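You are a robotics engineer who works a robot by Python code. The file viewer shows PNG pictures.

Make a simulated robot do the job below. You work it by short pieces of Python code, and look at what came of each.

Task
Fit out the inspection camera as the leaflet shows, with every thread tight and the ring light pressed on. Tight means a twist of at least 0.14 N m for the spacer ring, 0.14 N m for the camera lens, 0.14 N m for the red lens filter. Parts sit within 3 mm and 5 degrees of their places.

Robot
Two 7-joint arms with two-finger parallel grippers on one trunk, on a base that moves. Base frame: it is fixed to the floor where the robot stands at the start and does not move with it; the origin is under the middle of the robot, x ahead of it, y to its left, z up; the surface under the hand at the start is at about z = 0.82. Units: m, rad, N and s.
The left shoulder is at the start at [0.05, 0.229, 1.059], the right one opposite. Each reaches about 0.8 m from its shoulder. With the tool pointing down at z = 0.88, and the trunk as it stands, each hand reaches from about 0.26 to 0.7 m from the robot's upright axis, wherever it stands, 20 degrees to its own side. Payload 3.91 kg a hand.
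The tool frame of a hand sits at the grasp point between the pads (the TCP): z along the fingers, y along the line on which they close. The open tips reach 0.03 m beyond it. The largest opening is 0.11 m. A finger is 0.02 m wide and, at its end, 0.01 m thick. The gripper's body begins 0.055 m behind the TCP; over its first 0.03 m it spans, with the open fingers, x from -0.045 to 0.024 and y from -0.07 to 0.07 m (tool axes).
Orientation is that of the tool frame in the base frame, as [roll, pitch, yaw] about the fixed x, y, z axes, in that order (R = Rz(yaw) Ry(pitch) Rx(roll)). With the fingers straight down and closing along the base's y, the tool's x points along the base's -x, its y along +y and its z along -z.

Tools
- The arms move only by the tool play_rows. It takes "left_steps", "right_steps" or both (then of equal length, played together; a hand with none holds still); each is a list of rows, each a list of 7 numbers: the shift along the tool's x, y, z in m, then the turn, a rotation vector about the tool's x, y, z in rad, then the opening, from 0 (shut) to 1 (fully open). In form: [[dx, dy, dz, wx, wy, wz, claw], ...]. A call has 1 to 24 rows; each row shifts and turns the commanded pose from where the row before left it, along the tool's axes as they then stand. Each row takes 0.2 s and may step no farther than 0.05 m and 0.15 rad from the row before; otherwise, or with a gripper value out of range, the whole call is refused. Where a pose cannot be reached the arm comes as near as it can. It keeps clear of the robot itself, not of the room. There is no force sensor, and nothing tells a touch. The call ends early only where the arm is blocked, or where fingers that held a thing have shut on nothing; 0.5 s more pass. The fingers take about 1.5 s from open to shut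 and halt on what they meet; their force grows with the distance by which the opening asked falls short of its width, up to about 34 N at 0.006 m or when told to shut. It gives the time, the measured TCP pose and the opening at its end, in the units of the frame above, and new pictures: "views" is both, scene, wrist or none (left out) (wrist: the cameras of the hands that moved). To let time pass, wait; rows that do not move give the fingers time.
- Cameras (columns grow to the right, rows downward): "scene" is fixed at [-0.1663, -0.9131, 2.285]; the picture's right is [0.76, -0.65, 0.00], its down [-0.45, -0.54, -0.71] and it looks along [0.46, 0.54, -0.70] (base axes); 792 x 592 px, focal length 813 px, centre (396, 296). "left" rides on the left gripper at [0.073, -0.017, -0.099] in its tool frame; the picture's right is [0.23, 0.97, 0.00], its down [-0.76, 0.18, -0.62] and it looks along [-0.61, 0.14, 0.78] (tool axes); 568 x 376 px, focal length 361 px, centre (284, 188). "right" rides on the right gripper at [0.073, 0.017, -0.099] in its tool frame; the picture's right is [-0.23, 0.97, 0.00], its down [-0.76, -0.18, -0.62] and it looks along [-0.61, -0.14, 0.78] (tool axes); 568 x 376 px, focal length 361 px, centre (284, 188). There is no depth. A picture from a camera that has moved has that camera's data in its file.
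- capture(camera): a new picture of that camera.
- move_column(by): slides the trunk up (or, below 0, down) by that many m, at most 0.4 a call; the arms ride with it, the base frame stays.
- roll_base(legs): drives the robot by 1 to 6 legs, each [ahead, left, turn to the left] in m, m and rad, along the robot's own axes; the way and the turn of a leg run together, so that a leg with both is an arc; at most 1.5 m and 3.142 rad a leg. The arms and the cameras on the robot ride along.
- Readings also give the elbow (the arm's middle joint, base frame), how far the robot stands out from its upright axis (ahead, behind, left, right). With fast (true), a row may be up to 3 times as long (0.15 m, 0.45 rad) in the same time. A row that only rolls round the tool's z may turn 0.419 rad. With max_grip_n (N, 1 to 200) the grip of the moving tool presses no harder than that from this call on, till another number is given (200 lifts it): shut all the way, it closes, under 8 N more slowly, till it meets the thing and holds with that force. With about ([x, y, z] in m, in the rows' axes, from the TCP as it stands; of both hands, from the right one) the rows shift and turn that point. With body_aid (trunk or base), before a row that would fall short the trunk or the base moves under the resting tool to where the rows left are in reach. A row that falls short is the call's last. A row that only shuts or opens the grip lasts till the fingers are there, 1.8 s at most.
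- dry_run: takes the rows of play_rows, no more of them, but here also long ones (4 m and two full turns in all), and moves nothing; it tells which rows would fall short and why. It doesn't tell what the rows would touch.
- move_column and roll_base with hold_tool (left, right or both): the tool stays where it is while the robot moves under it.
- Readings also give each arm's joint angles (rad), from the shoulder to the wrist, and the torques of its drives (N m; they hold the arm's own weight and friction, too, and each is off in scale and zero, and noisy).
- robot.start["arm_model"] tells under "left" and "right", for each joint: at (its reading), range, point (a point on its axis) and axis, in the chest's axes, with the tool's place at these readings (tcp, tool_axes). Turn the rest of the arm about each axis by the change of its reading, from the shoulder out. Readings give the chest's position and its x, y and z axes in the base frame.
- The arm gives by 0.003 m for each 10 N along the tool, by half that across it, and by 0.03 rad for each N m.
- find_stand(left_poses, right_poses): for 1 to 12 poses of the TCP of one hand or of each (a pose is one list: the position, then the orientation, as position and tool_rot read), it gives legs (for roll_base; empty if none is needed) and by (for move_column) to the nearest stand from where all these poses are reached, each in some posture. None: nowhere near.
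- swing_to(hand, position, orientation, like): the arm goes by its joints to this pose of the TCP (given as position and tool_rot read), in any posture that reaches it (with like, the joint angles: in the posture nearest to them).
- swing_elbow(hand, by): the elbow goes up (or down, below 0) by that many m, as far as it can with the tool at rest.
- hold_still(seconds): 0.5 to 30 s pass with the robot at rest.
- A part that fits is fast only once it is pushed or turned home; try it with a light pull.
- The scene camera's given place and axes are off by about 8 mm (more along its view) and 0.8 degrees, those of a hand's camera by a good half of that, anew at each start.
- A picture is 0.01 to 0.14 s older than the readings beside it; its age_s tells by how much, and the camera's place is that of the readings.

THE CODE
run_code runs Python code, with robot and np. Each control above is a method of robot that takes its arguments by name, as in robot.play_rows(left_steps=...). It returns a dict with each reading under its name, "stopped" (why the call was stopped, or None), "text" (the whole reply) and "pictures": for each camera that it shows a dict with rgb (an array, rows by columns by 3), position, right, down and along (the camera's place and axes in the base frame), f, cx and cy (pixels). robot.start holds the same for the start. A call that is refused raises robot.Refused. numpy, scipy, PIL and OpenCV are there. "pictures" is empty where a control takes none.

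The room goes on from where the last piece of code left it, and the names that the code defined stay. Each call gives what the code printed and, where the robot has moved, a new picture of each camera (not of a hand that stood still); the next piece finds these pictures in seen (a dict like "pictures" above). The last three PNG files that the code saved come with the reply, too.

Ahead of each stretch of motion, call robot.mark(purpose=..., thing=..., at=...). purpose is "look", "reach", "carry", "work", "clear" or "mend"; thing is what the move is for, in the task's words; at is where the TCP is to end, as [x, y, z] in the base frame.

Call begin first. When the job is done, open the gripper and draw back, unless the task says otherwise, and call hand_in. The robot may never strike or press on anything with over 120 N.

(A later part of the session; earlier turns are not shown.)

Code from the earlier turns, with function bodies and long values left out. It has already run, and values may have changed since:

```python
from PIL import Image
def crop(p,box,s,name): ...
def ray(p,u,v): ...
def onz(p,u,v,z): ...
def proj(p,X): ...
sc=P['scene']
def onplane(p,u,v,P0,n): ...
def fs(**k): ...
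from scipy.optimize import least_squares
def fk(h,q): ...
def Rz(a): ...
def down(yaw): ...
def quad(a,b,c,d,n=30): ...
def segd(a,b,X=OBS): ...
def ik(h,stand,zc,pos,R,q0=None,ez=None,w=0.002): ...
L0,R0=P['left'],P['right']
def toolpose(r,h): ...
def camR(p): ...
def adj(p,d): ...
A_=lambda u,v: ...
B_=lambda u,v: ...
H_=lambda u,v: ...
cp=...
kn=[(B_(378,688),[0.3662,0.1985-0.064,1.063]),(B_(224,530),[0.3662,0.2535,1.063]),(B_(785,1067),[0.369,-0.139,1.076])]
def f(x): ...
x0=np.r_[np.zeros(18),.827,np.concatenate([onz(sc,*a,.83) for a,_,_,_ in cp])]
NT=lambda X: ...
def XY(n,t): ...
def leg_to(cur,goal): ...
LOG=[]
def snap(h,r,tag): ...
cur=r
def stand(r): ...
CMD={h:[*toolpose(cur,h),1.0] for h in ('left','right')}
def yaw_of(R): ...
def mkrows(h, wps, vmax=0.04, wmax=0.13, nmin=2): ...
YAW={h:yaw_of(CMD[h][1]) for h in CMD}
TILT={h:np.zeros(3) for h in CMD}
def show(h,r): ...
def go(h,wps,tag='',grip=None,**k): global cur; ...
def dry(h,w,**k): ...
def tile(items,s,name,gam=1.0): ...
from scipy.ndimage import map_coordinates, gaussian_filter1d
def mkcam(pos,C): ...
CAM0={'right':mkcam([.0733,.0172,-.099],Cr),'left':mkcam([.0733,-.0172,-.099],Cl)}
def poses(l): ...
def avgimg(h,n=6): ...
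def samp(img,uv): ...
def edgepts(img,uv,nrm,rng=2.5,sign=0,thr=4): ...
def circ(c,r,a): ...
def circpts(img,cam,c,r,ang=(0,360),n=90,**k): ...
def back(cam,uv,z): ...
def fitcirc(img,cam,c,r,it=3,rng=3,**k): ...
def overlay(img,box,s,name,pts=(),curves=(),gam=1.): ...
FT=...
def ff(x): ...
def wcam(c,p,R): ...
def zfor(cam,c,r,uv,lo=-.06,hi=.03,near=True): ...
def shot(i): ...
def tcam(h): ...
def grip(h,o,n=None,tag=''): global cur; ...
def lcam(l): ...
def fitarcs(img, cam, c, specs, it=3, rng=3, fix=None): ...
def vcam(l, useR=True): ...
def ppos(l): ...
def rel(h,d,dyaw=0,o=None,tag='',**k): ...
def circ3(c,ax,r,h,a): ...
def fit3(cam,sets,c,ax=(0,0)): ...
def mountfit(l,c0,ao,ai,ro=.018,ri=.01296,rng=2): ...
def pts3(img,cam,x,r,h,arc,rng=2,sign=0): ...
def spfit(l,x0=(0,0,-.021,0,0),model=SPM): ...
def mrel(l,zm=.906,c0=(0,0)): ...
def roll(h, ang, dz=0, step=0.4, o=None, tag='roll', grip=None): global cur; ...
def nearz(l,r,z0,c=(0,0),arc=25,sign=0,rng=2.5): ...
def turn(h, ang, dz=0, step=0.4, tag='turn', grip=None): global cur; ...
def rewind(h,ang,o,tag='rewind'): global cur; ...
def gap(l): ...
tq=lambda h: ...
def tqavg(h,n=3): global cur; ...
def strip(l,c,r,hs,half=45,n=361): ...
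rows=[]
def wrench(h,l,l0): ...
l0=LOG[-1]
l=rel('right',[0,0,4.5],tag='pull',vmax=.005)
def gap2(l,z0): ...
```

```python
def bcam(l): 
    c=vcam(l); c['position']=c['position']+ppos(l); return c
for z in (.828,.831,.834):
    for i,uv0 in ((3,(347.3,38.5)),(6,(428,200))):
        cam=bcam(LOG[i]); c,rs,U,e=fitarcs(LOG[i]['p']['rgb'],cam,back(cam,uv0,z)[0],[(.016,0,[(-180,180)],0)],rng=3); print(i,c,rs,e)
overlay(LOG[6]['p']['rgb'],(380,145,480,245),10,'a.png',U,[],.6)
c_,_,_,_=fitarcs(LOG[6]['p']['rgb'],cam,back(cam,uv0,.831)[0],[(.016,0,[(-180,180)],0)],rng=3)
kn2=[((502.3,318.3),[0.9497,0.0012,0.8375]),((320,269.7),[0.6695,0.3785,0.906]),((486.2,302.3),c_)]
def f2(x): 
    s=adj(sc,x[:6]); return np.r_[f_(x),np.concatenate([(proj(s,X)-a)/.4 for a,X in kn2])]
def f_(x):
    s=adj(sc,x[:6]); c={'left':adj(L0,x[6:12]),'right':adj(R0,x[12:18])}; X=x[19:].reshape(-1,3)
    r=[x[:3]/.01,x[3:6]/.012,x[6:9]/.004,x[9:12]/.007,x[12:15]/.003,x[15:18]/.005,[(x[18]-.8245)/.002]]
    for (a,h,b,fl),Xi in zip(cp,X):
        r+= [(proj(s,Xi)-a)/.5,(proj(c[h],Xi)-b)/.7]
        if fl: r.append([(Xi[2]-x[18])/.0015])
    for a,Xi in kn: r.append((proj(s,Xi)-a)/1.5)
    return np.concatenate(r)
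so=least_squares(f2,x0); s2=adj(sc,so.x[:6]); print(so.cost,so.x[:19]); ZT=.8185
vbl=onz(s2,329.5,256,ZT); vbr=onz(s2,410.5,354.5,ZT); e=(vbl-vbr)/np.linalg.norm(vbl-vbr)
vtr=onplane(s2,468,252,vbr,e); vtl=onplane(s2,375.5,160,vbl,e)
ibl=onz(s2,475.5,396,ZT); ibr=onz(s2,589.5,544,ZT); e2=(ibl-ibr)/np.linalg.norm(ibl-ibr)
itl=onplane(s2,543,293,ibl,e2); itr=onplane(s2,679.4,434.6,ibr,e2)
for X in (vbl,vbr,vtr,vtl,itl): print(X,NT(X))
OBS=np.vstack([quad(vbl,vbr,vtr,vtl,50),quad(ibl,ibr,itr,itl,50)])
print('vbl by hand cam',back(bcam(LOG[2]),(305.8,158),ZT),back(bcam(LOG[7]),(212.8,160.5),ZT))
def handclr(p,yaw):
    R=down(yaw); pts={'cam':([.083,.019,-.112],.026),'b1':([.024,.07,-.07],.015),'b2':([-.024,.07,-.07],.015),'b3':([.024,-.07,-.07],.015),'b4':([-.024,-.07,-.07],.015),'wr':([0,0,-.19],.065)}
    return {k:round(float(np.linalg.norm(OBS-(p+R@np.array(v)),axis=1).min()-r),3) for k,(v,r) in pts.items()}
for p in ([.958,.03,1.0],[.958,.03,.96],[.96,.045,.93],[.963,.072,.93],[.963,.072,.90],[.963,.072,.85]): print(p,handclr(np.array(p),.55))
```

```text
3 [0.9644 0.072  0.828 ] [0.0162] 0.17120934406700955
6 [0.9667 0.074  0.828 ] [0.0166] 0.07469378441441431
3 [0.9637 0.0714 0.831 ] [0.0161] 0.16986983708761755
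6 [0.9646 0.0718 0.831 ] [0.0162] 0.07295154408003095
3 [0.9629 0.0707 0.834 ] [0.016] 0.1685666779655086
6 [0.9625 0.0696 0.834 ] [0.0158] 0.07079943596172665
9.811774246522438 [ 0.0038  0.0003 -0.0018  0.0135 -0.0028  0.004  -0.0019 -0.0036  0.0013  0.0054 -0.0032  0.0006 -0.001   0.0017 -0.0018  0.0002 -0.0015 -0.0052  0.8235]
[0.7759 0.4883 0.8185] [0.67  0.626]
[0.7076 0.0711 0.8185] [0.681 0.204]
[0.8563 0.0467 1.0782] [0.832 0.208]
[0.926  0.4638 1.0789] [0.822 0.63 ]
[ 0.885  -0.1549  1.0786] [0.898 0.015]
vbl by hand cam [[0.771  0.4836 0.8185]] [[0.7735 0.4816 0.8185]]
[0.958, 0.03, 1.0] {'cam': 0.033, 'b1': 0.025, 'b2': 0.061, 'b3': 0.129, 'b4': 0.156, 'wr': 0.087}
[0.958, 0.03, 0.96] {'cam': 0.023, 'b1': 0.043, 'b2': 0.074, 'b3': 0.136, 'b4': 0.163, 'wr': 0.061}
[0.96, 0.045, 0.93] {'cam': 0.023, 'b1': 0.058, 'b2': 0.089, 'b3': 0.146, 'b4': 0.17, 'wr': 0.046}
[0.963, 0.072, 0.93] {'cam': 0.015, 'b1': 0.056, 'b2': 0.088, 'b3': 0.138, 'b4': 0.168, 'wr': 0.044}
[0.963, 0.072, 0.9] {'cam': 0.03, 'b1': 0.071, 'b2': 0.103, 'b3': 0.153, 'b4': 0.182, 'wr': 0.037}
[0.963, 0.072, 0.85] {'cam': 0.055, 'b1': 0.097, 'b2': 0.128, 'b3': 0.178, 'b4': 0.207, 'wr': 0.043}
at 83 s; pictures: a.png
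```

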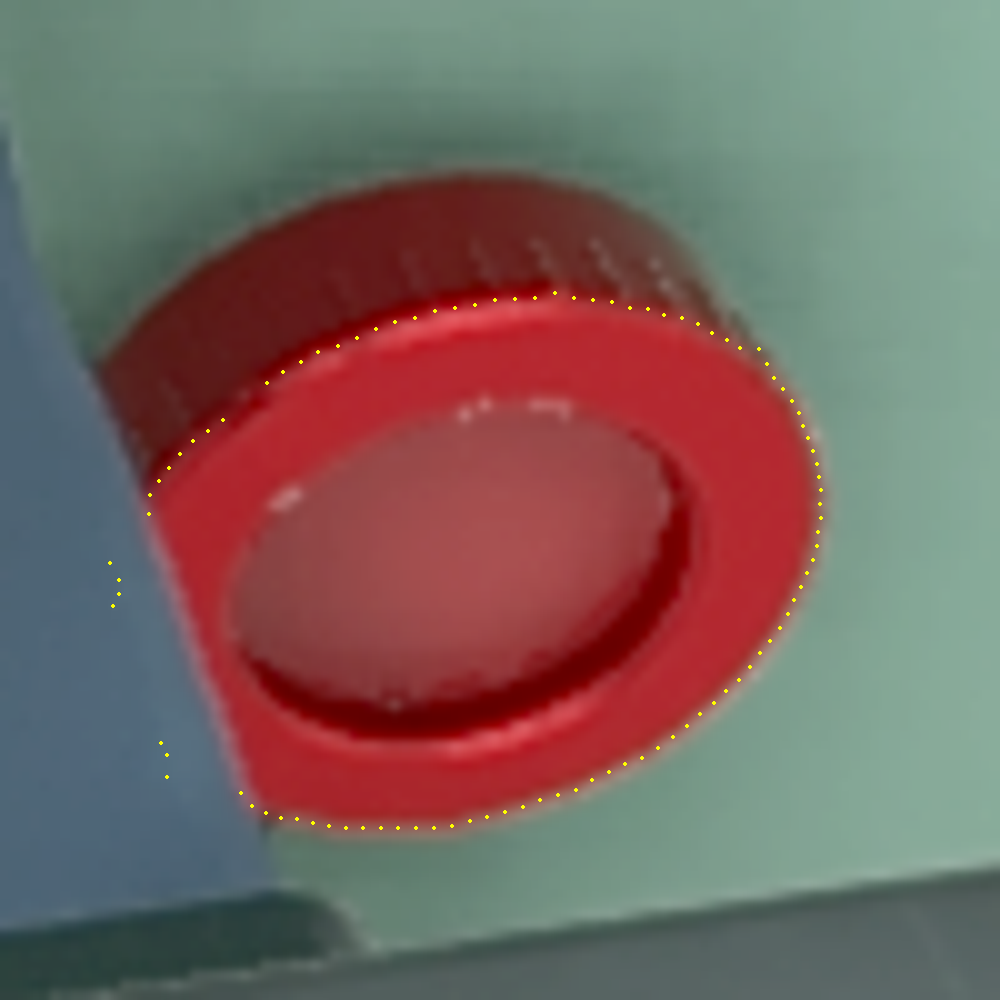

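```python
cam2=bcam(LOG[2])
print('lens',onz(s2,339.5,212.5,.865),back(cam2,(294.6,228),.865),back(cam2,(294.6,228),.855),onz(s2,339.5,212.5,.855))
print('ring',onz(s2,333.2,192.3,.836))
ln=np.array([0.882,0.579,0.865]); rg=np.array([0.942,0.689,0.853]); cL=np.array([.6695,.3785,.965]); cF=np.array([.6695,.3785,1.0])
for n0,t0,hd,zc in [(.27,.36,-.19,1.24),(.27,.40,-.19,1.24),(.26,.36,-.35,1.24),(.26,.40,-.35,1.24),(.27,.33,-.19,1.19),(.26,.33,-.35,1.24),(.27,.37,-.28,1.24)]:
    st=(*XY(n0,t0),hd); print('stand',n0,t0,np.round(st,3),zc)
    for n,h,p in (('ln','left',ln),('lnh','left',ln+[0,0,.15]),('rg','left',rg),('cL','left',cL),('cF','right',cF)):
        q,er,W=ik(h,st,zc,np.array(p),None)
        print('  ',n,q.round(2),'err %.4f'%er,'elbow nt',NT(W[3]),W[3][2].round(3),'clr %.3f'%segd(W[3],W[5]))
print('door frame',NT(back(bcam(LOG[7]),(452,124),.22)[0]))
```

```text
lens [0.8793 0.5746 0.865 ] [[0.878  0.5741 0.865 ]] [[0.8843 0.5818 0.855 ]] [0.8867 0.5851 0.855 ]
ring [0.945  0.6939 0.836 ]
stand 0.27 0.36 [ 0.333  0.302 -0.19 ] 1.24
   ln [ 1.24  0.97 -1.67  1.38 -1.69  1.17 -1.92] err 0.0000 elbow nt [0.5   0.834] 1.175 clr 0.151
   lnh [ 1.5   1.09 -1.59  1.56 -1.6   1.49 -1.92] err 0.0000 elbow nt [0.482 0.854] 1.228 clr 0.200
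   rg [ 1.2   0.86 -1.62  0.79 -1.51  1.16 -1.92] err 0.0000 elbow nt [0.521 0.812] 1.16 clr 0.263
   cL [ 1.36  0.79 -1.67  2.27 -1.85  1.48 -1.92] err 0.0000 elbow nt [0.547 0.794] 1.189 clr 0.226
   cF [ 1.52 -0.17 -1.69  1.59 -1.62  1.46 -1.93] err 0.0000 elbow nt [0.622 0.202] 1.224 clr 0.239
stand 0.27 0.4 [ 0.341  0.342 -0.19 ] 1.24
   ln [ 1.24  0.92 -1.67  1.43 -1.73  1.18 -1.92] err 0.0000 elbow nt [0.511 0.864] 1.172 clr 0.151
   lnh [ 1.5   1.03 -1.58  1.61 -1.61  1.5  -1.92] err 0.0000 elbow nt [0.497 0.884] 1.227 clr 0.200
   rg [ 1.21  0.88 -1.64  0.94 -1.56  1.16 -1.92] err 0.0000 elbow nt [0.519 0.855] 1.163 clr 0.268
   cL [ 1.37  0.64 -1.68  2.22 -1.84  1.49 -1.92] err 0.0000 elbow nt [0.575 0.797] 1.185 clr 0.226
   cF [ 1.51 -0.04 -1.68  1.74 -1.65  1.48 -1.93] err 0.0000 elbow nt [0.628 0.202] 1.22 clr 0.232
stand 0.26 0.36 [ 0.323  0.304 -0.35 ] 1.24
   ln [ 1.23  1.2  -1.72  1.48 -1.66  1.1  -1.92] err 0.0000 elbow nt [0.51  0.837] 1.194 clr 0.151
   lnh [ 1.52  1.34 -1.61  1.66 -1.59  1.48 -1.92] err 0.0000 elbow nt [0.483 0.857] 1.234 clr 0.200
   rg [ 1.16  1.12 -1.66  0.93 -1.44  1.1  -1.92] err 0.0000 elbow nt [0.528 0.822] 1.177 clr 0.265
   cL [ 1.35  0.99 -1.69  2.37 -1.87  1.45 -1.92] err 0.0000 elbow nt [0.564 0.795] 1.197 clr 0.226
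   cF [ 1.54 -0.34 -1.7   1.42 -1.58  1.45 -1.93] err 0.0000 elbow nt [0.574 0.2  ] 1.228 clr 0.243
stand 0.26 0.4 [ 0.331  0.344 -0.35 ] 1.24
   ln [ 1.23  1.15 -1.71  1.54 -1.71  1.12 -1.92] err 0.0000 elbow nt [0.523 0.868] 1.189 clr 0.151
   lnh [ 1.51  1.28 -1.6   1.72 -1.6   1.48 -1.92] err 0.0000 elbow nt [0.499 0.888] 1.233 clr 0.200
   rg [ 1.18  1.12 -1.67  1.08 -1.5   1.09 -1.92] err 0.0000 elbow nt [0.527 0.863] 1.18 clr 0.268
   cL [ 1.35  0.83 -1.68  2.32 -1.86  1.47 -1.92] err 0.0000 elbow nt [0.595 0.797] 1.189 clr 0.226
   cF [ 1.53 -0.2  -1.69  1.57 -1.61  1.46 -1.93] err 0.0000 elbow nt [0.581 0.2  ] 1.225 clr 0.243
stand 0.27 0.33 [ 0.328  0.273 -0.19 ] 1.19
   ln [ 1.33  1.06 -1.65  1.41 -1.65  1.26 -1.92] err 0.0000 elbow nt [0.483 0.82 ] 1.147 clr 0.151
   lnh [ 1.59  1.12 -1.55  1.51 -1.56  1.61 -1.92] err 0.0000 elbow nt [0.472 0.83 ] 1.193 clr 0.200
   rg [ 1.29  0.92 -1.61  0.79 -1.5   1.26 -1.92] err 0.0000 elbow nt [0.514 0.795] 1.133 clr 0.260
   cL [ 1.46  0.91 -1.59  2.34 -1.7   1.54 -1.92] err 0.0000 elbow nt [0.524 0.792] 1.166 clr 0.226
   cF [ 1.63 -0.26 -1.62  1.48 -1.5   1.51 -1.93] err 0.0000 elbow nt [0.614 0.199] 1.207 clr 0.236
stand 0.26 0.33 [ 0.318  0.275 -0.35 ] 1.24
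   ln [ 1.23  1.23 -1.73  1.42 -1.62  1.08 -1.92] err 0.0000 elbow nt [0.503 0.813] 1.197 clr 0.151
   lnh [ 1.52  1.37 -1.62  1.6  -1.58  1.47 -1.92] err 0.0000 elbow nt [0.473 0.831] 1.235 clr 0.200
   rg [ 1.14  1.09 -1.63  0.79 -1.39  1.12 -1.92] err 0.0000 elbow nt [0.531 0.788] 1.172 clr 0.258
   cL [ 1.35  1.12 -1.7   2.4  -1.87  1.43 -1.92] err 0.0000 elbow nt [0.537 0.791] 1.204 clr 0.226
   cF [ 1.37 -0.4  -1.57  1.33 -1.77  1.59 -2.03] err 0.0067 elbow nt [0.564 0.19 ] 1.185 clr 0.244
stand 0.27 0.37 [ 0.335  0.312 -0.28 ] 1.24
   ln [ 1.23  1.11 -1.7   1.48 -1.69  1.13 -1.92] err 0.0000 elbow nt [0.51  0.848] 1.185 clr 0.151
   lnh [ 1.51  1.23 -1.6   1.66 -1.6   1.48 -1.92] err 0.0000 elbow nt [0.488 0.867] 1.231 clr 0.200
   rg [ 1.18  1.04 -1.65  0.96 -1.49  1.12 -1.92] err 0.0000 elbow nt [0.524 0.835] 1.172 clr 0.266
   cL [ 1.35  0.86 -1.68  2.33 -1.87  1.47 -1.92] err 0.0000 elbow nt [0.57  0.796] 1.19 clr 0.226
   cF [ 1.53 -0.23 -1.69  1.55 -1.61  1.46 -1.93] err 0.0000 elbow nt [0.603 0.2  ] 1.225 clr 0.243
door frame [0.165 0.954]
at 83 s; pictures: none, as the robot has not moved
```

```python
def go(h,wps,tag='',grip=None,fast=False,**k):
    global cur
    rows,c,y=mkrows(h,wps,**k)
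    for i in range(0,len(rows),24):
        kw={h+'_steps':rows[i:i+24]}
        if grip: kw['max_grip_n']=grip
        if fast: kw['fast']=True
        cur=robot.play_rows(**kw)
        if cur['stopped']:
            print(cur['text']); CMD[h]=[*toolpose(cur,h),c[2]]; yy=yaw_of(CMD[h][1]); YAW[h]=yy+2*np.pi*np.round((y-yy)/2/np.pi); show(h,cur); raise RuntimeError('stopped')
    CMD[h]=c; YAW[h]=y; show(h,cur); i=snap(h,cur,tag); LOG[i]['cmd']=(c[0].copy(),c[1].copy()); print('   log',i); return i
robot.mark(purpose='clear',thing='spacer ring',at=[0.67,0.378,1.0])
l=shot(grip('right',0.046,None,'release')); print(YAW)
xs,U=spfit(l,(0,0,-.0225,0,0))
w=[([0.672,0.376,1.01],-4.0,None),([0.70,0.345,1.11],-3.0,None),([0.80,0.22,1.15],-1.2,None),([0.93,0.045,1.145],0.3,None),([0.956,0.02,1.07],0.52,None),([0.958,0.028,0.965],0.55,None),([0.9648,0.0712,0.893],0.55,0.05)]
dry('right',w,vmax=.042,wmax=.3)
```

```text
t 83.6 pos [0.6698 0.3779 0.9427] d(mm) [-1.3 -0.6 -0.8] drot [0.002 0.    0.004] w 0.0459 stop None
   q [1.26, 0.592, -1.419, 1.393, -1.824, 1.497, 2.967] tq [13.57, 1.71, 5.55, 0.52, -0.07, 0.15, -0.01] el [0.7349, 0.0869, 1.1575] zc 1.2374
   log 40
{'left': np.float64(1.066592653589793), 'right': np.float64(-4.260000000000001)}
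top [ -0.28   0.11 -22.6 ] tilt [0.66 0.39] bottom [ -0.41   0.33 -41.6 ] 0.081
24 every row is in reach
at 84 s; pictures: scene, right
```

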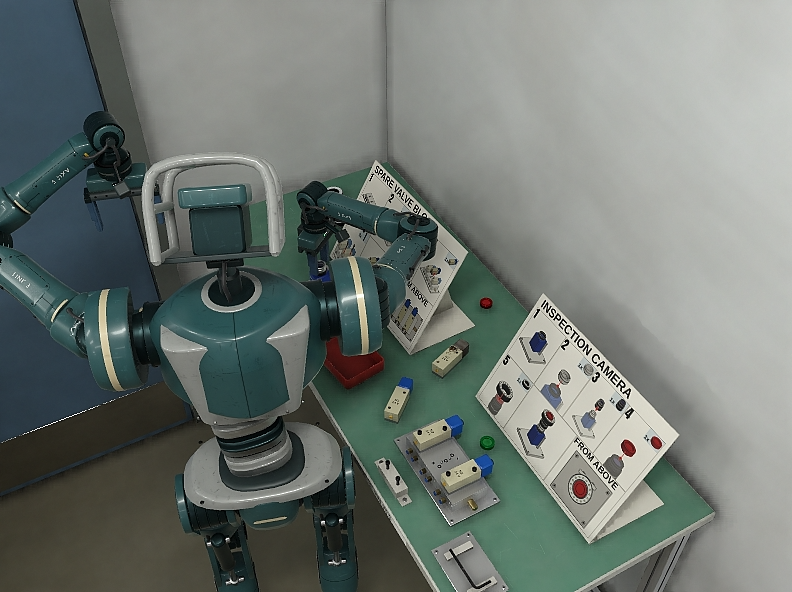

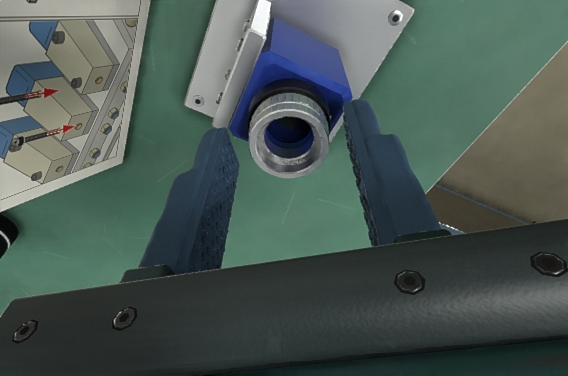

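```python
robot.mark(purpose='reach',thing='red lens filter',at=[0.9636,0.0712,0.855])
TILT['right']=np.array([-0.002,0,0])
go('right',w[:3]+[([0.92,0.06,1.148],0.2,None),([0.952,0.022,1.12],0.5,None)],'rd_hover',fast=True,vmax=.042,wmax=.3)
assert cur['right_elbow'][2]>1.215
l=shot(go('right',[([0.958,0.026,0.965],0.54,None),([0.963,0.055,0.91],0.55,0.05)],'rd_near',vmax=.036))
def armclr(h):
    B=np.array(cur['chest axes']).T; W=fk(h,cur[h+'_joint angles'])[2]@B.T+cur['chest position']; print('forearm axis clr %.3f'%segd(W[3],W[5]),'elbow nt',NT(W[3]))
armclr('right')
st,zc=stand(cur)
q,er,W=ik('right',st,zc,np.array([.9636,.0712,.855]),down(.55),q0=cur['right_joint angles']); print(q,W[3],segd(W[3],W[5]))
```

```text
t 87.8 pos [0.9524 0.0224 1.1205] d(mm) [0.4 0.4 0.5] drot [-0.004  0.001  0.009] w 0.0459 stop None
   q [1.45, 1.56, -1.218, 1.401, -1.614, 1.805, -2.749] tq [5.46, 1.82, 5.61, -0.46, -0.14, 0.26, 0.0] el [0.7564, -0.1962, 1.2409] zc 1.2378
   log 41
t 89.8 pos [0.964  0.0563 0.9087] d(mm) [ 1.   1.3 -1.3] drot [-0.003  0.     0.008] w 0.0492 stop None
   q [1.206, 1.379, -1.604, 1.21, -1.497, 1.185, -2.815] tq [7.34, 4.94, 5.37, -1.51, 0.0, 0.18, -0.09] el [0.7724, -0.1432, 1.2104] zc 1.2405
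   log 42
forearm axis clr 0.095 elbow nt [0.786 0.004]
[ 1.1058  1.2589 -1.6272  1.0762 -1.4506  1.0649 -2.836 ] [ 0.7757 -0.1147  1.1883] 0.06510047287021797
at 90 s; pictures: scene, right
```

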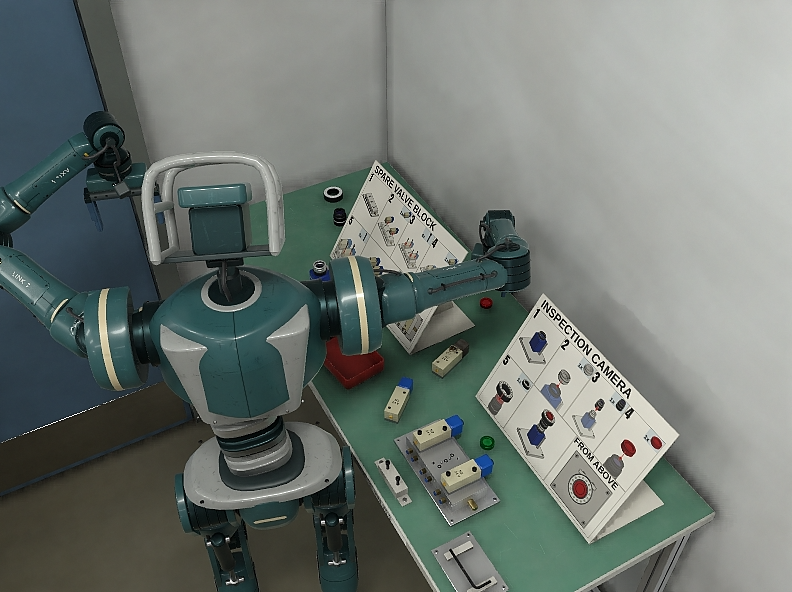

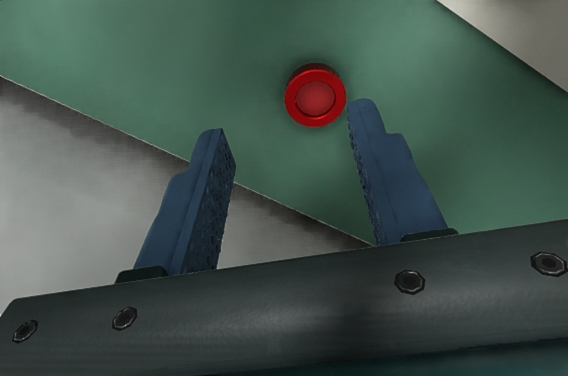

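```python
cam=vcam(l); p_=ppos(l); print(p_)
for z in (.829,.835,.832):
    c,rs,U,e=fitarcs(l['p']['rgb'],cam,back(cam,(315.5,98),z-p_[2])[0],[(.016,0,[(-180,180)],0)],rng=2.5); print(c*1e3,c+p_,rs,e)
a0=np.arctan2(*(cam['position']-c)[[1,0]]); 
for hh in np.arange(-.006,-.014,-.0005): print(round(hh,4),samp(l['p']['rgb'],proj(cam,circ(c+[0,0,hh],rs[0],a0+np.linspace(-.3,.3,9)))).mean(0).round(),end=' ')
l=shot(go('right',[(CMD['right'][0]+c+[0,0,.024],None,0.046)],'rd_at',vmax=.02)); armclr('right')
cam=vcam(l); p_=ppos(l); print(p_)
for z in (-.022,-.026,-.024):
    c,rs,U,e=fitarcs(l['p']['rgb'],cam,[0,0,z],[(.016,0,[(-180,180)],0)],rng=4); print(c*1e3,c+p_,rs,e)
overlay(l['p']['rgb'],(200,70,390,210),6,'a.png',U,[],.6)
```

```text
[0.964  0.0564 0.909 ]
[  1.8021  15.8407 -80.0414] [0.9658 0.0722 0.829 ] [0.0164] 0.06313523689114274
[ -0.6428  14.4747 -74.0414] [0.9634 0.0708 0.835 ] [0.0158] 0.0609506604581176
[  0.5796  15.1577 -77.0414] [0.9646 0.0715 0.832 ] [0.0161] 0.062033316620861007
-0.006 [43. 21. 16.] -0.0065 [41. 21. 16.] -0.007 [40. 21. 16.] -0.0075 [38. 23. 18.] -0.008 [38. 27. 21.] -0.0085 [39. 32. 25.] -0.009 [41. 39. 32.] -0.0095 [45. 47. 40.] -0.01 [46. 54. 46.] -0.0105 [46. 57. 48.] -0.011 [43. 58. 48.] -0.0115 [42. 59. 49.] -0.012 [41. 59. 49.] -0.0125 [41. 60. 50.] -0.013 [41. 61. 50.] -0.0135 [40. 61. 50.] t 91.1 pos [0.9642 0.0706 0.8576] d(mm) [0.6 0.4 0.6] drot [-0.005  0.002  0.008] w 0.0462 stop None
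   q [1.108, 1.26, -1.62, 1.073, -1.457, 1.079, -2.843] tq [8.1, 6.02, 4.4, -1.33, -0.05, 0.09, -0.06] el [0.777, -0.1154, 1.1859] zc 1.2405
   log 43
forearm axis clr 0.067 elbow nt [0.783 0.034]
[0.9643 0.0711 0.8572]
[ -1.2966  -0.5929 -22.    ] [0.963  0.0705 0.8352] [0.0157] 0.054634809187855196
[  1.0034   0.2064 -26.    ] [0.9653 0.0713 0.8312] [0.0162] 0.055942634844621114
[ -0.1466  -0.1933 -24.    ] [0.9642 0.0709 0.8332] [0.0159] 0.055285904710622794
at 91 s; pictures: scene, right, a.png
```

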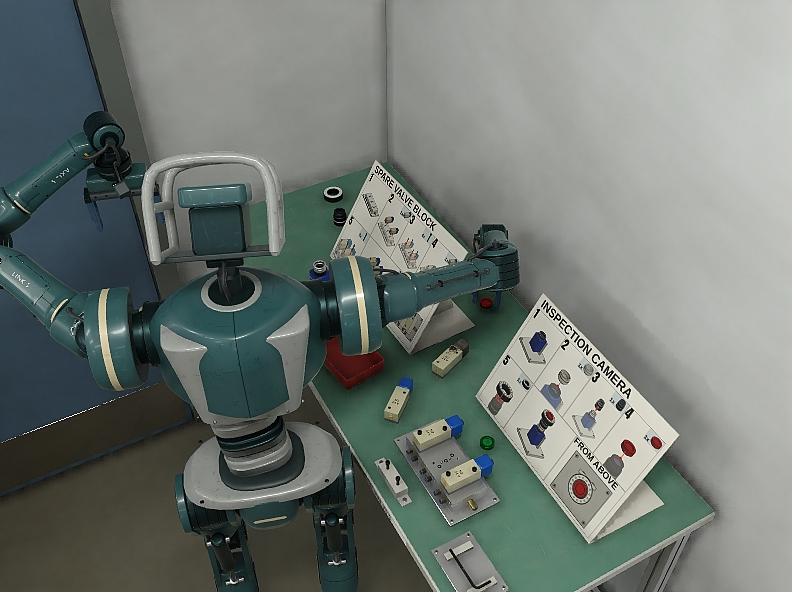

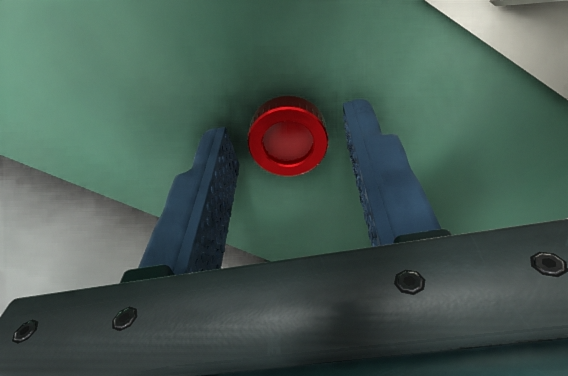

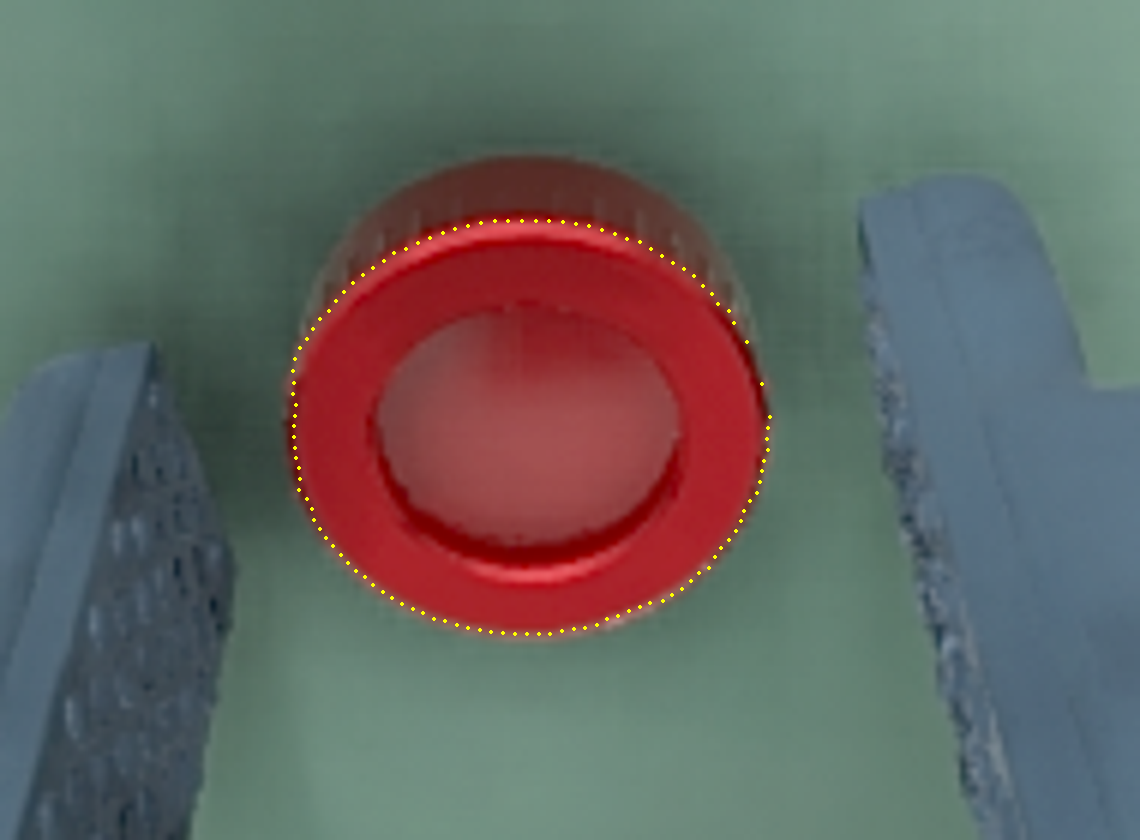

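```python
TILT['right']=np.array([0.002,-0.001,0])
rel('right',[.2,0,-2],o=0.040,tag='rd_low')
l=shot(grip('right',0,18,'rd_grip'))
cam=vcam(l); p_=ppos(l); print(p_)
for z in (-.021,-.024,-.0225):
    c,rs,U,e=fitarcs(l['p']['rgb'],cam,[0,0,z],[(.016,0,[(-180,180)],0)],rng=3); print(c*1e3,c+p_,rs*1e3,e)
overlay(l['p']['rgb'],(200,70,390,210),6,'a.png',U,[],.6)
```

```text
t 91.9 pos [0.9637 0.0706 0.8544] d(mm) [-0.1  0.4 -0.6] drot [ 0.    -0.004  0.008] w 0.0403 stop None
   q [1.1, 1.262, -1.62, 1.079, -1.457, 1.063, -2.841] tq [8.08, 5.91, 4.5, -1.73, -0.02, 0.1, -0.05] el [0.775, -0.1141, 1.1848] zc 1.2405
   log 44
t 92.9 pos [0.9637 0.0705 0.8543] d(mm) [-0.1  0.3 -0.7] drot [ 0.    -0.004  0.008] w 0.0313 stop None
   q [1.1, 1.26, -1.62, 1.079, -1.457, 1.063, -2.841] tq [8.36, 6.17, 4.28, -1.6, -0.07, 0.12, -0.05] el [0.775, -0.1141, 1.1848] zc 1.2405
   log 45
[0.9635 0.0714 0.8543]
[ -0.3035  -0.3358 -21.    ] [0.9632 0.0711 0.8333] [15.8541] 0.08277699480967182
[  1.4824   0.2992 -24.    ] [0.965  0.0717 0.8303] [16.2496] 0.08505354884526771
[  0.5894  -0.0183 -22.5   ] [0.9641 0.0714 0.8318] [16.0519] 0.08379484357285208
at 93 s; pictures: scene, right, a.png
```

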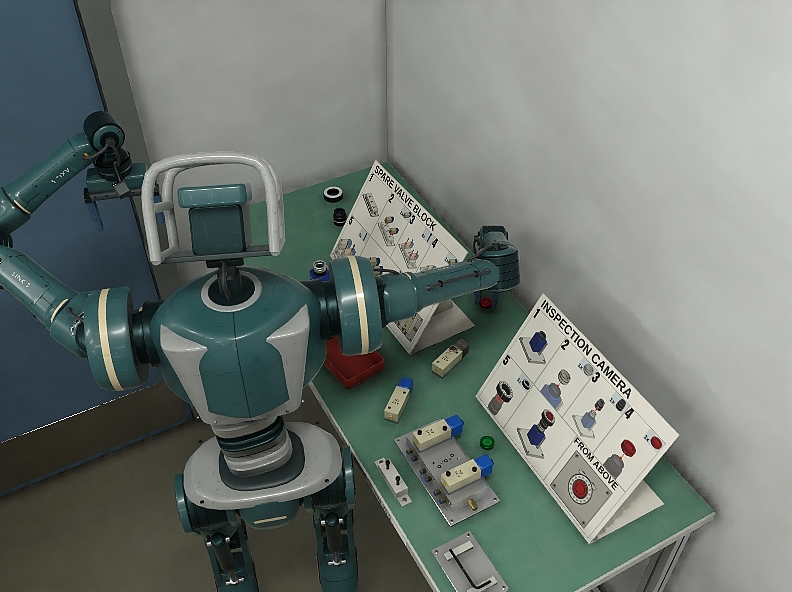

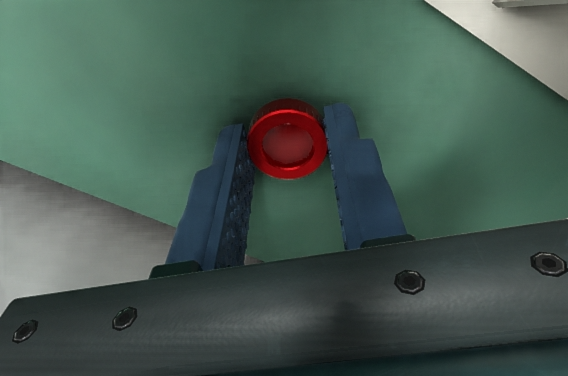

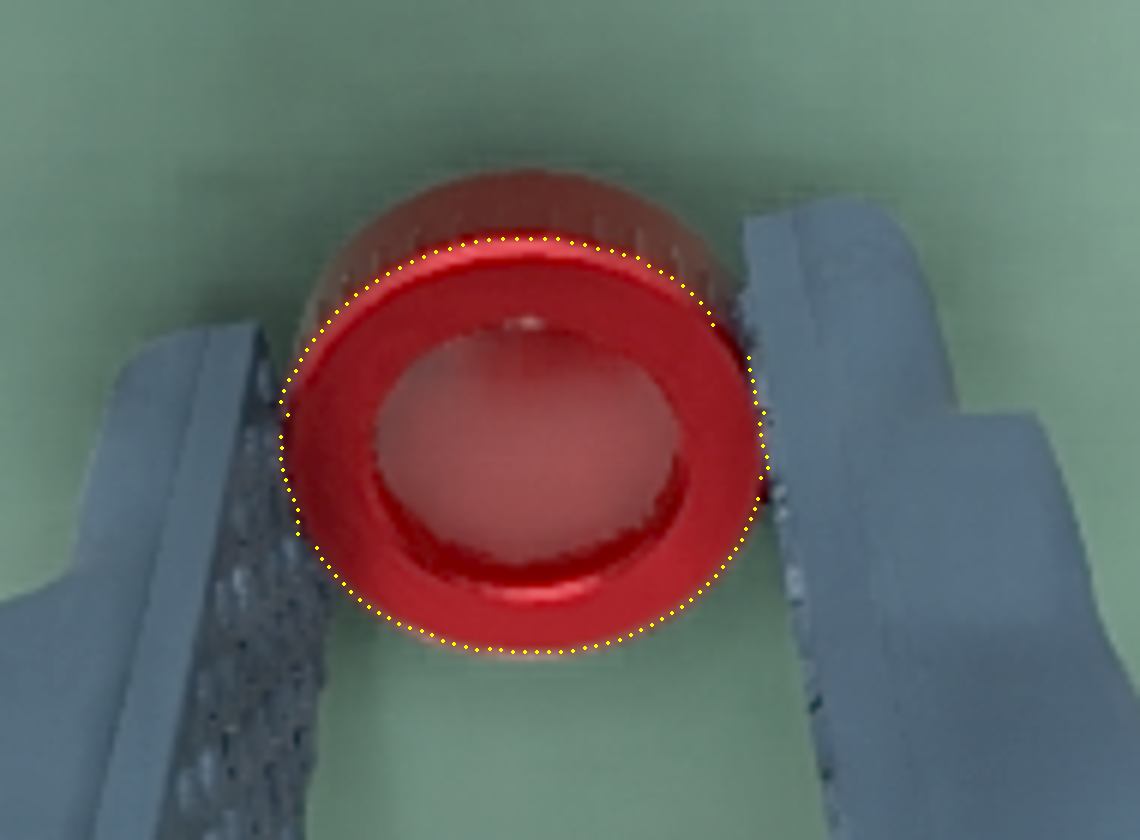

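```python
robot.mark(purpose='carry',thing='red lens filter',at=[0.57,0.22,1.15])
TILT['right']=np.zeros(3)
w=[([0.963,0.066,0.885],None,None),([0.958,0.026,0.965],0.53,None),([0.952,0.022,1.08],0.5,None),([0.90,0.075,1.15],0.6,None),([0.57,0.225,1.15],1.7,None)]
dry('right',w,vmax=.04)
rows,_,_=mkrows('right',w,vmax=.04); print(np.linalg.norm(np.array(rows)[:,:3],axis=1).max(),np.linalg.norm(np.array(rows)[:,3:6],axis=1).max())
l=shot(go('right',w,'rd_park',vmax=.04))
st,zc=stand(cur); goal=(*XY(.27,.345),-.19); leg=leg_to(np.array(st),goal); print(goal,leg)
robot.mark(purpose='reach',thing='camera lens',at=[0.879,0.575,0.87])
cur=robot.roll_base(legs=[leg]); print(cur['text'])
```

```text
19 every row is in reach
0.04554412725057442 0.15863188555541843
Traceback (most recent call last):
  File "code44", line 7, in <module>
    l=shot(go('right',w,'rd_park',vmax=.04))
           ~~^^^^^^^^^^^^^^^^^^^^^^^^^^^^^^
  File "code40", line 9, in go
    cur=robot.play_rows(**kw)
Refused: row 17 steps farther than a row can; nothing moved
at 93 s; pictures: scene
```

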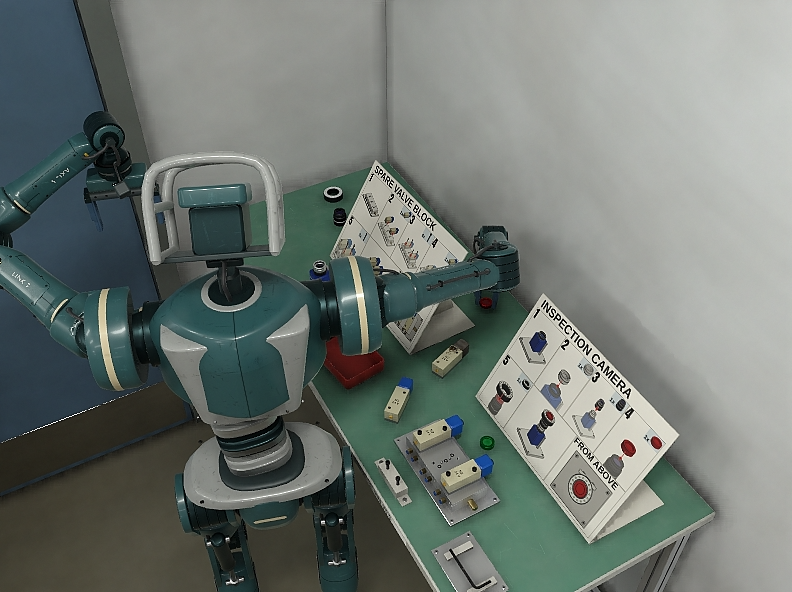

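```python
robot.mark(purpose='carry',thing='red lens filter',at=[0.57,0.225,1.15])
l=shot(go('right',w,'rd_park',vmax=.04,wmax=.11))
st,zc=stand(cur); goal=(*XY(.27,.345),-.19); leg=leg_to(np.array(st),goal); print(goal,leg)
robot.mark(purpose='reach',thing='camera lens',at=[0.879,0.575,0.87])
cur=robot.roll_base(legs=[leg]); print(cur['text'])
```

```text
t 97.4 pos [0.5694 0.2234 1.1501] d(mm) [-0.6 -1.6  0.1] drot [-0.002 -0.004  0.007] w 0.0313 stop None
   q [1.679, 0.867, -1.328, 2.178, -1.323, 1.799, -2.433] tq [9.38, 0.49, 4.85, -2.39, -0.05, 0.04, -0.05] el [0.7717, 0.0149, 1.2675] zc 1.2406
   log 46
(np.float64(0.330345), np.float64(0.28775999999999996), -0.19) [0.20729422235759298, 0.23843944207089704, -1.2551449712840397]
time_s: 101.1
left_position: [0.7256, 0.4146, 1.2724]
left_tool_rot: [3.141, 0.0, 2.956]
left_grip_width: 0.1099
left_joint angles: [1.948, 0.822, -1.274, 1.894, -1.107, 2.007, -1.923]
left_joint torques: [9.9, -0.21, 4.89, -1.45, 0.27, 0.07, 0.17]
left_elbow: [0.663, 0.6776, 1.3262]
right_position: [0.6379, 0.0526, 1.1503]
right_tool_rot: [-3.138, -0.003, -2.692]
right_grip_width: 0.0313
right_joint angles: [1.679, 0.867, -1.326, 2.176, -1.323, 1.799, -2.433]
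right_joint torques: [9.95, -0.43, 4.88, -2.01, -0.05, 0.12, -0.07]
right_elbow: [0.5052, -0.2055, 1.2705]
trunk travel left (down, up): [-0.46, 0.043]
robot x, y, heading: [0.33, 0.289, -0.193]
stands out: [0.412, 0.295, 0.51, 0.517]
chest position: [0.3279, 0.2864, 1.2403]
chest axes: [[0.9828, -0.1848, 0.0001], [0.1848, 0.9828, 0.0002], [-0.0001, -0.0001, 1.0]]
cut short: leg 1
at 101 s; pictures: scene, right, left
```

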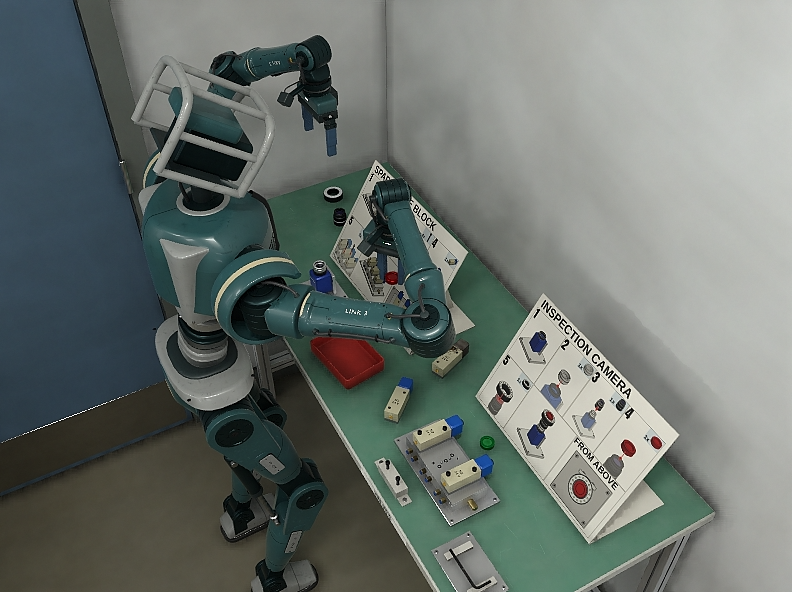

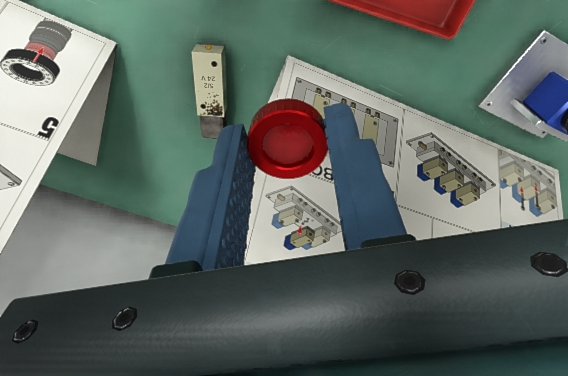

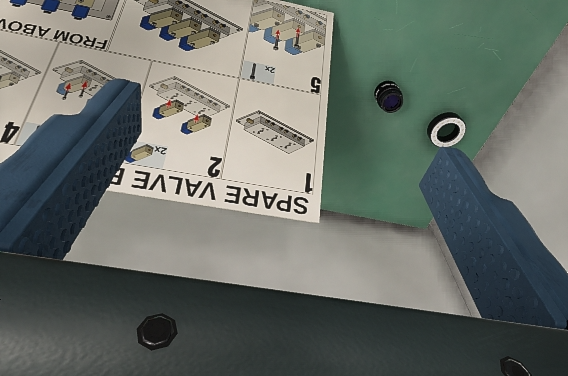

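```python
for h in ('left','right'):
    p,R=toolpose(cur,h); YAW[h]=yaw_of(R); CMD[h]=[p,down(YAW[h]),CMD[h][2]]
print(YAW)
iL=snap('left',cur,'stand2'); l=shot(iL); shot(snap('right',cur,'stand2'))
print(proj(CAM0['left'],[[x,y*.0557,.03] for y in (-1,1) for x in (.0096,-.0096)]))
tile([(l['p'],(100,65,160,135)),(l['p'],(405,135,465,205)),(LOG[1]['p'],(100,65,160,135)),(LOG[1]['p'],(405,135,465,205))],10,'a.png',.7)
```

```text
{'left': np.float64(-0.18559265358979327), 'right': np.float64(0.44959265358979306)}
[[144.0463  84.078 ]
 [144.4305 128.6095]
 [419.9996 142.6154]
 [400.4572 178.5769]]
at 101 s; pictures: a.png
```

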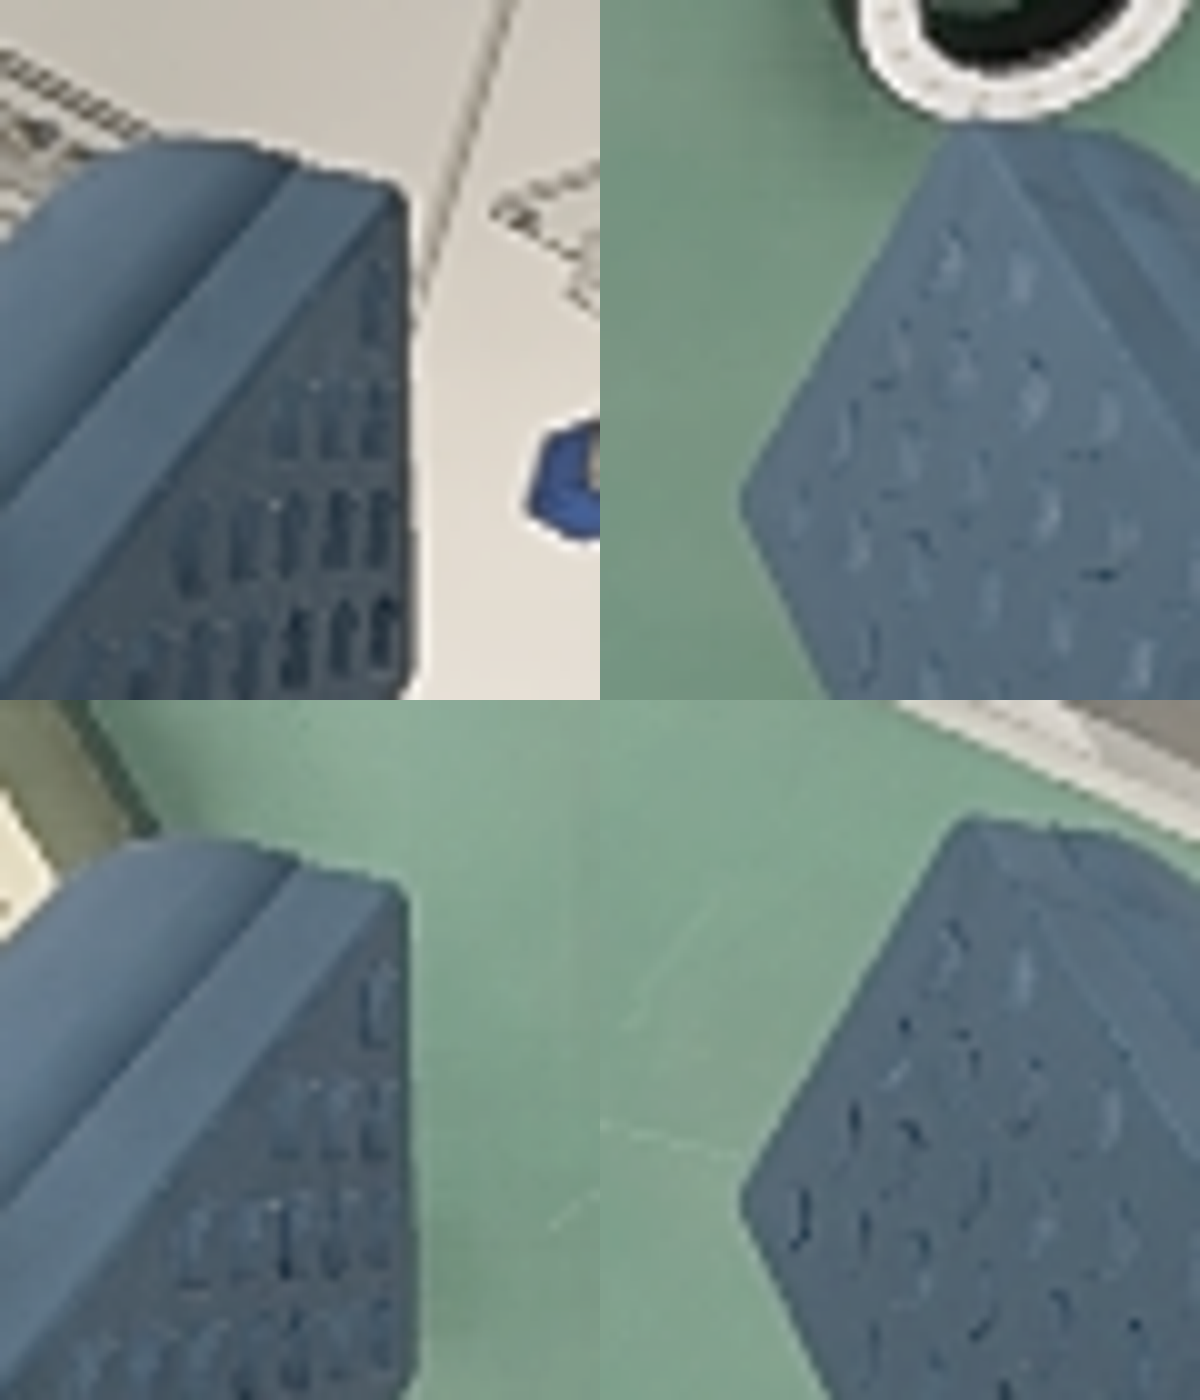

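```python
tile([(LOG[4]['p'],(385,257,435,307)),(LOG[4]['p'],(518,239,568,289)),(LOG[4]['p'],(99,293,149,343)),(LOG[4]['p'],(0,306,50,356)),(l['p'],(132,306,182,356)),(l['p'],(490,326,540,376))],8,'a.png',.5)
FT['left']=[(.1099,1,-1,(140.6,83.6)),(.1099,-1,-1,(141.8,133)),(.1099,1,1,(441.5,146.6)),(.1099,-1,1,(418.8,185.2))]
def linepts(img,a,b,n=20,rng=2.5):
    a,b=np.array(a,float),np.array(b,float); uv=a+np.linspace(0,1,n)[:,None]*(b-a); t=(b-a)/np.linalg.norm(b-a)
    return edgepts(img,uv,np.tile([t[1],-t[0]],(n,1)),rng=rng,thr=3)
ED={'right':np.vstack([linepts(LOG[4]['p']['rgb'],(25,298),(80,290),5),linepts(LOG[4]['p']['rgb'],(205,272),(395,244),10),linepts(LOG[4]['p']['rgb'],(500,228.5),(565,219),5)]),
    'left':linepts(l['p']['rgb'],(75,262),(470,317),20)}
overlay(l['p']['rgb'],(0,0,568,376),2,'b.png',[ED['left']],[],.7)
overlay(LOG[4]['p']['rgb'],(0,0,568,376),2,'c.png',[ED['right']],[],.7)
```

```text
at 101 s; pictures: a.png, b.png, c.png
```

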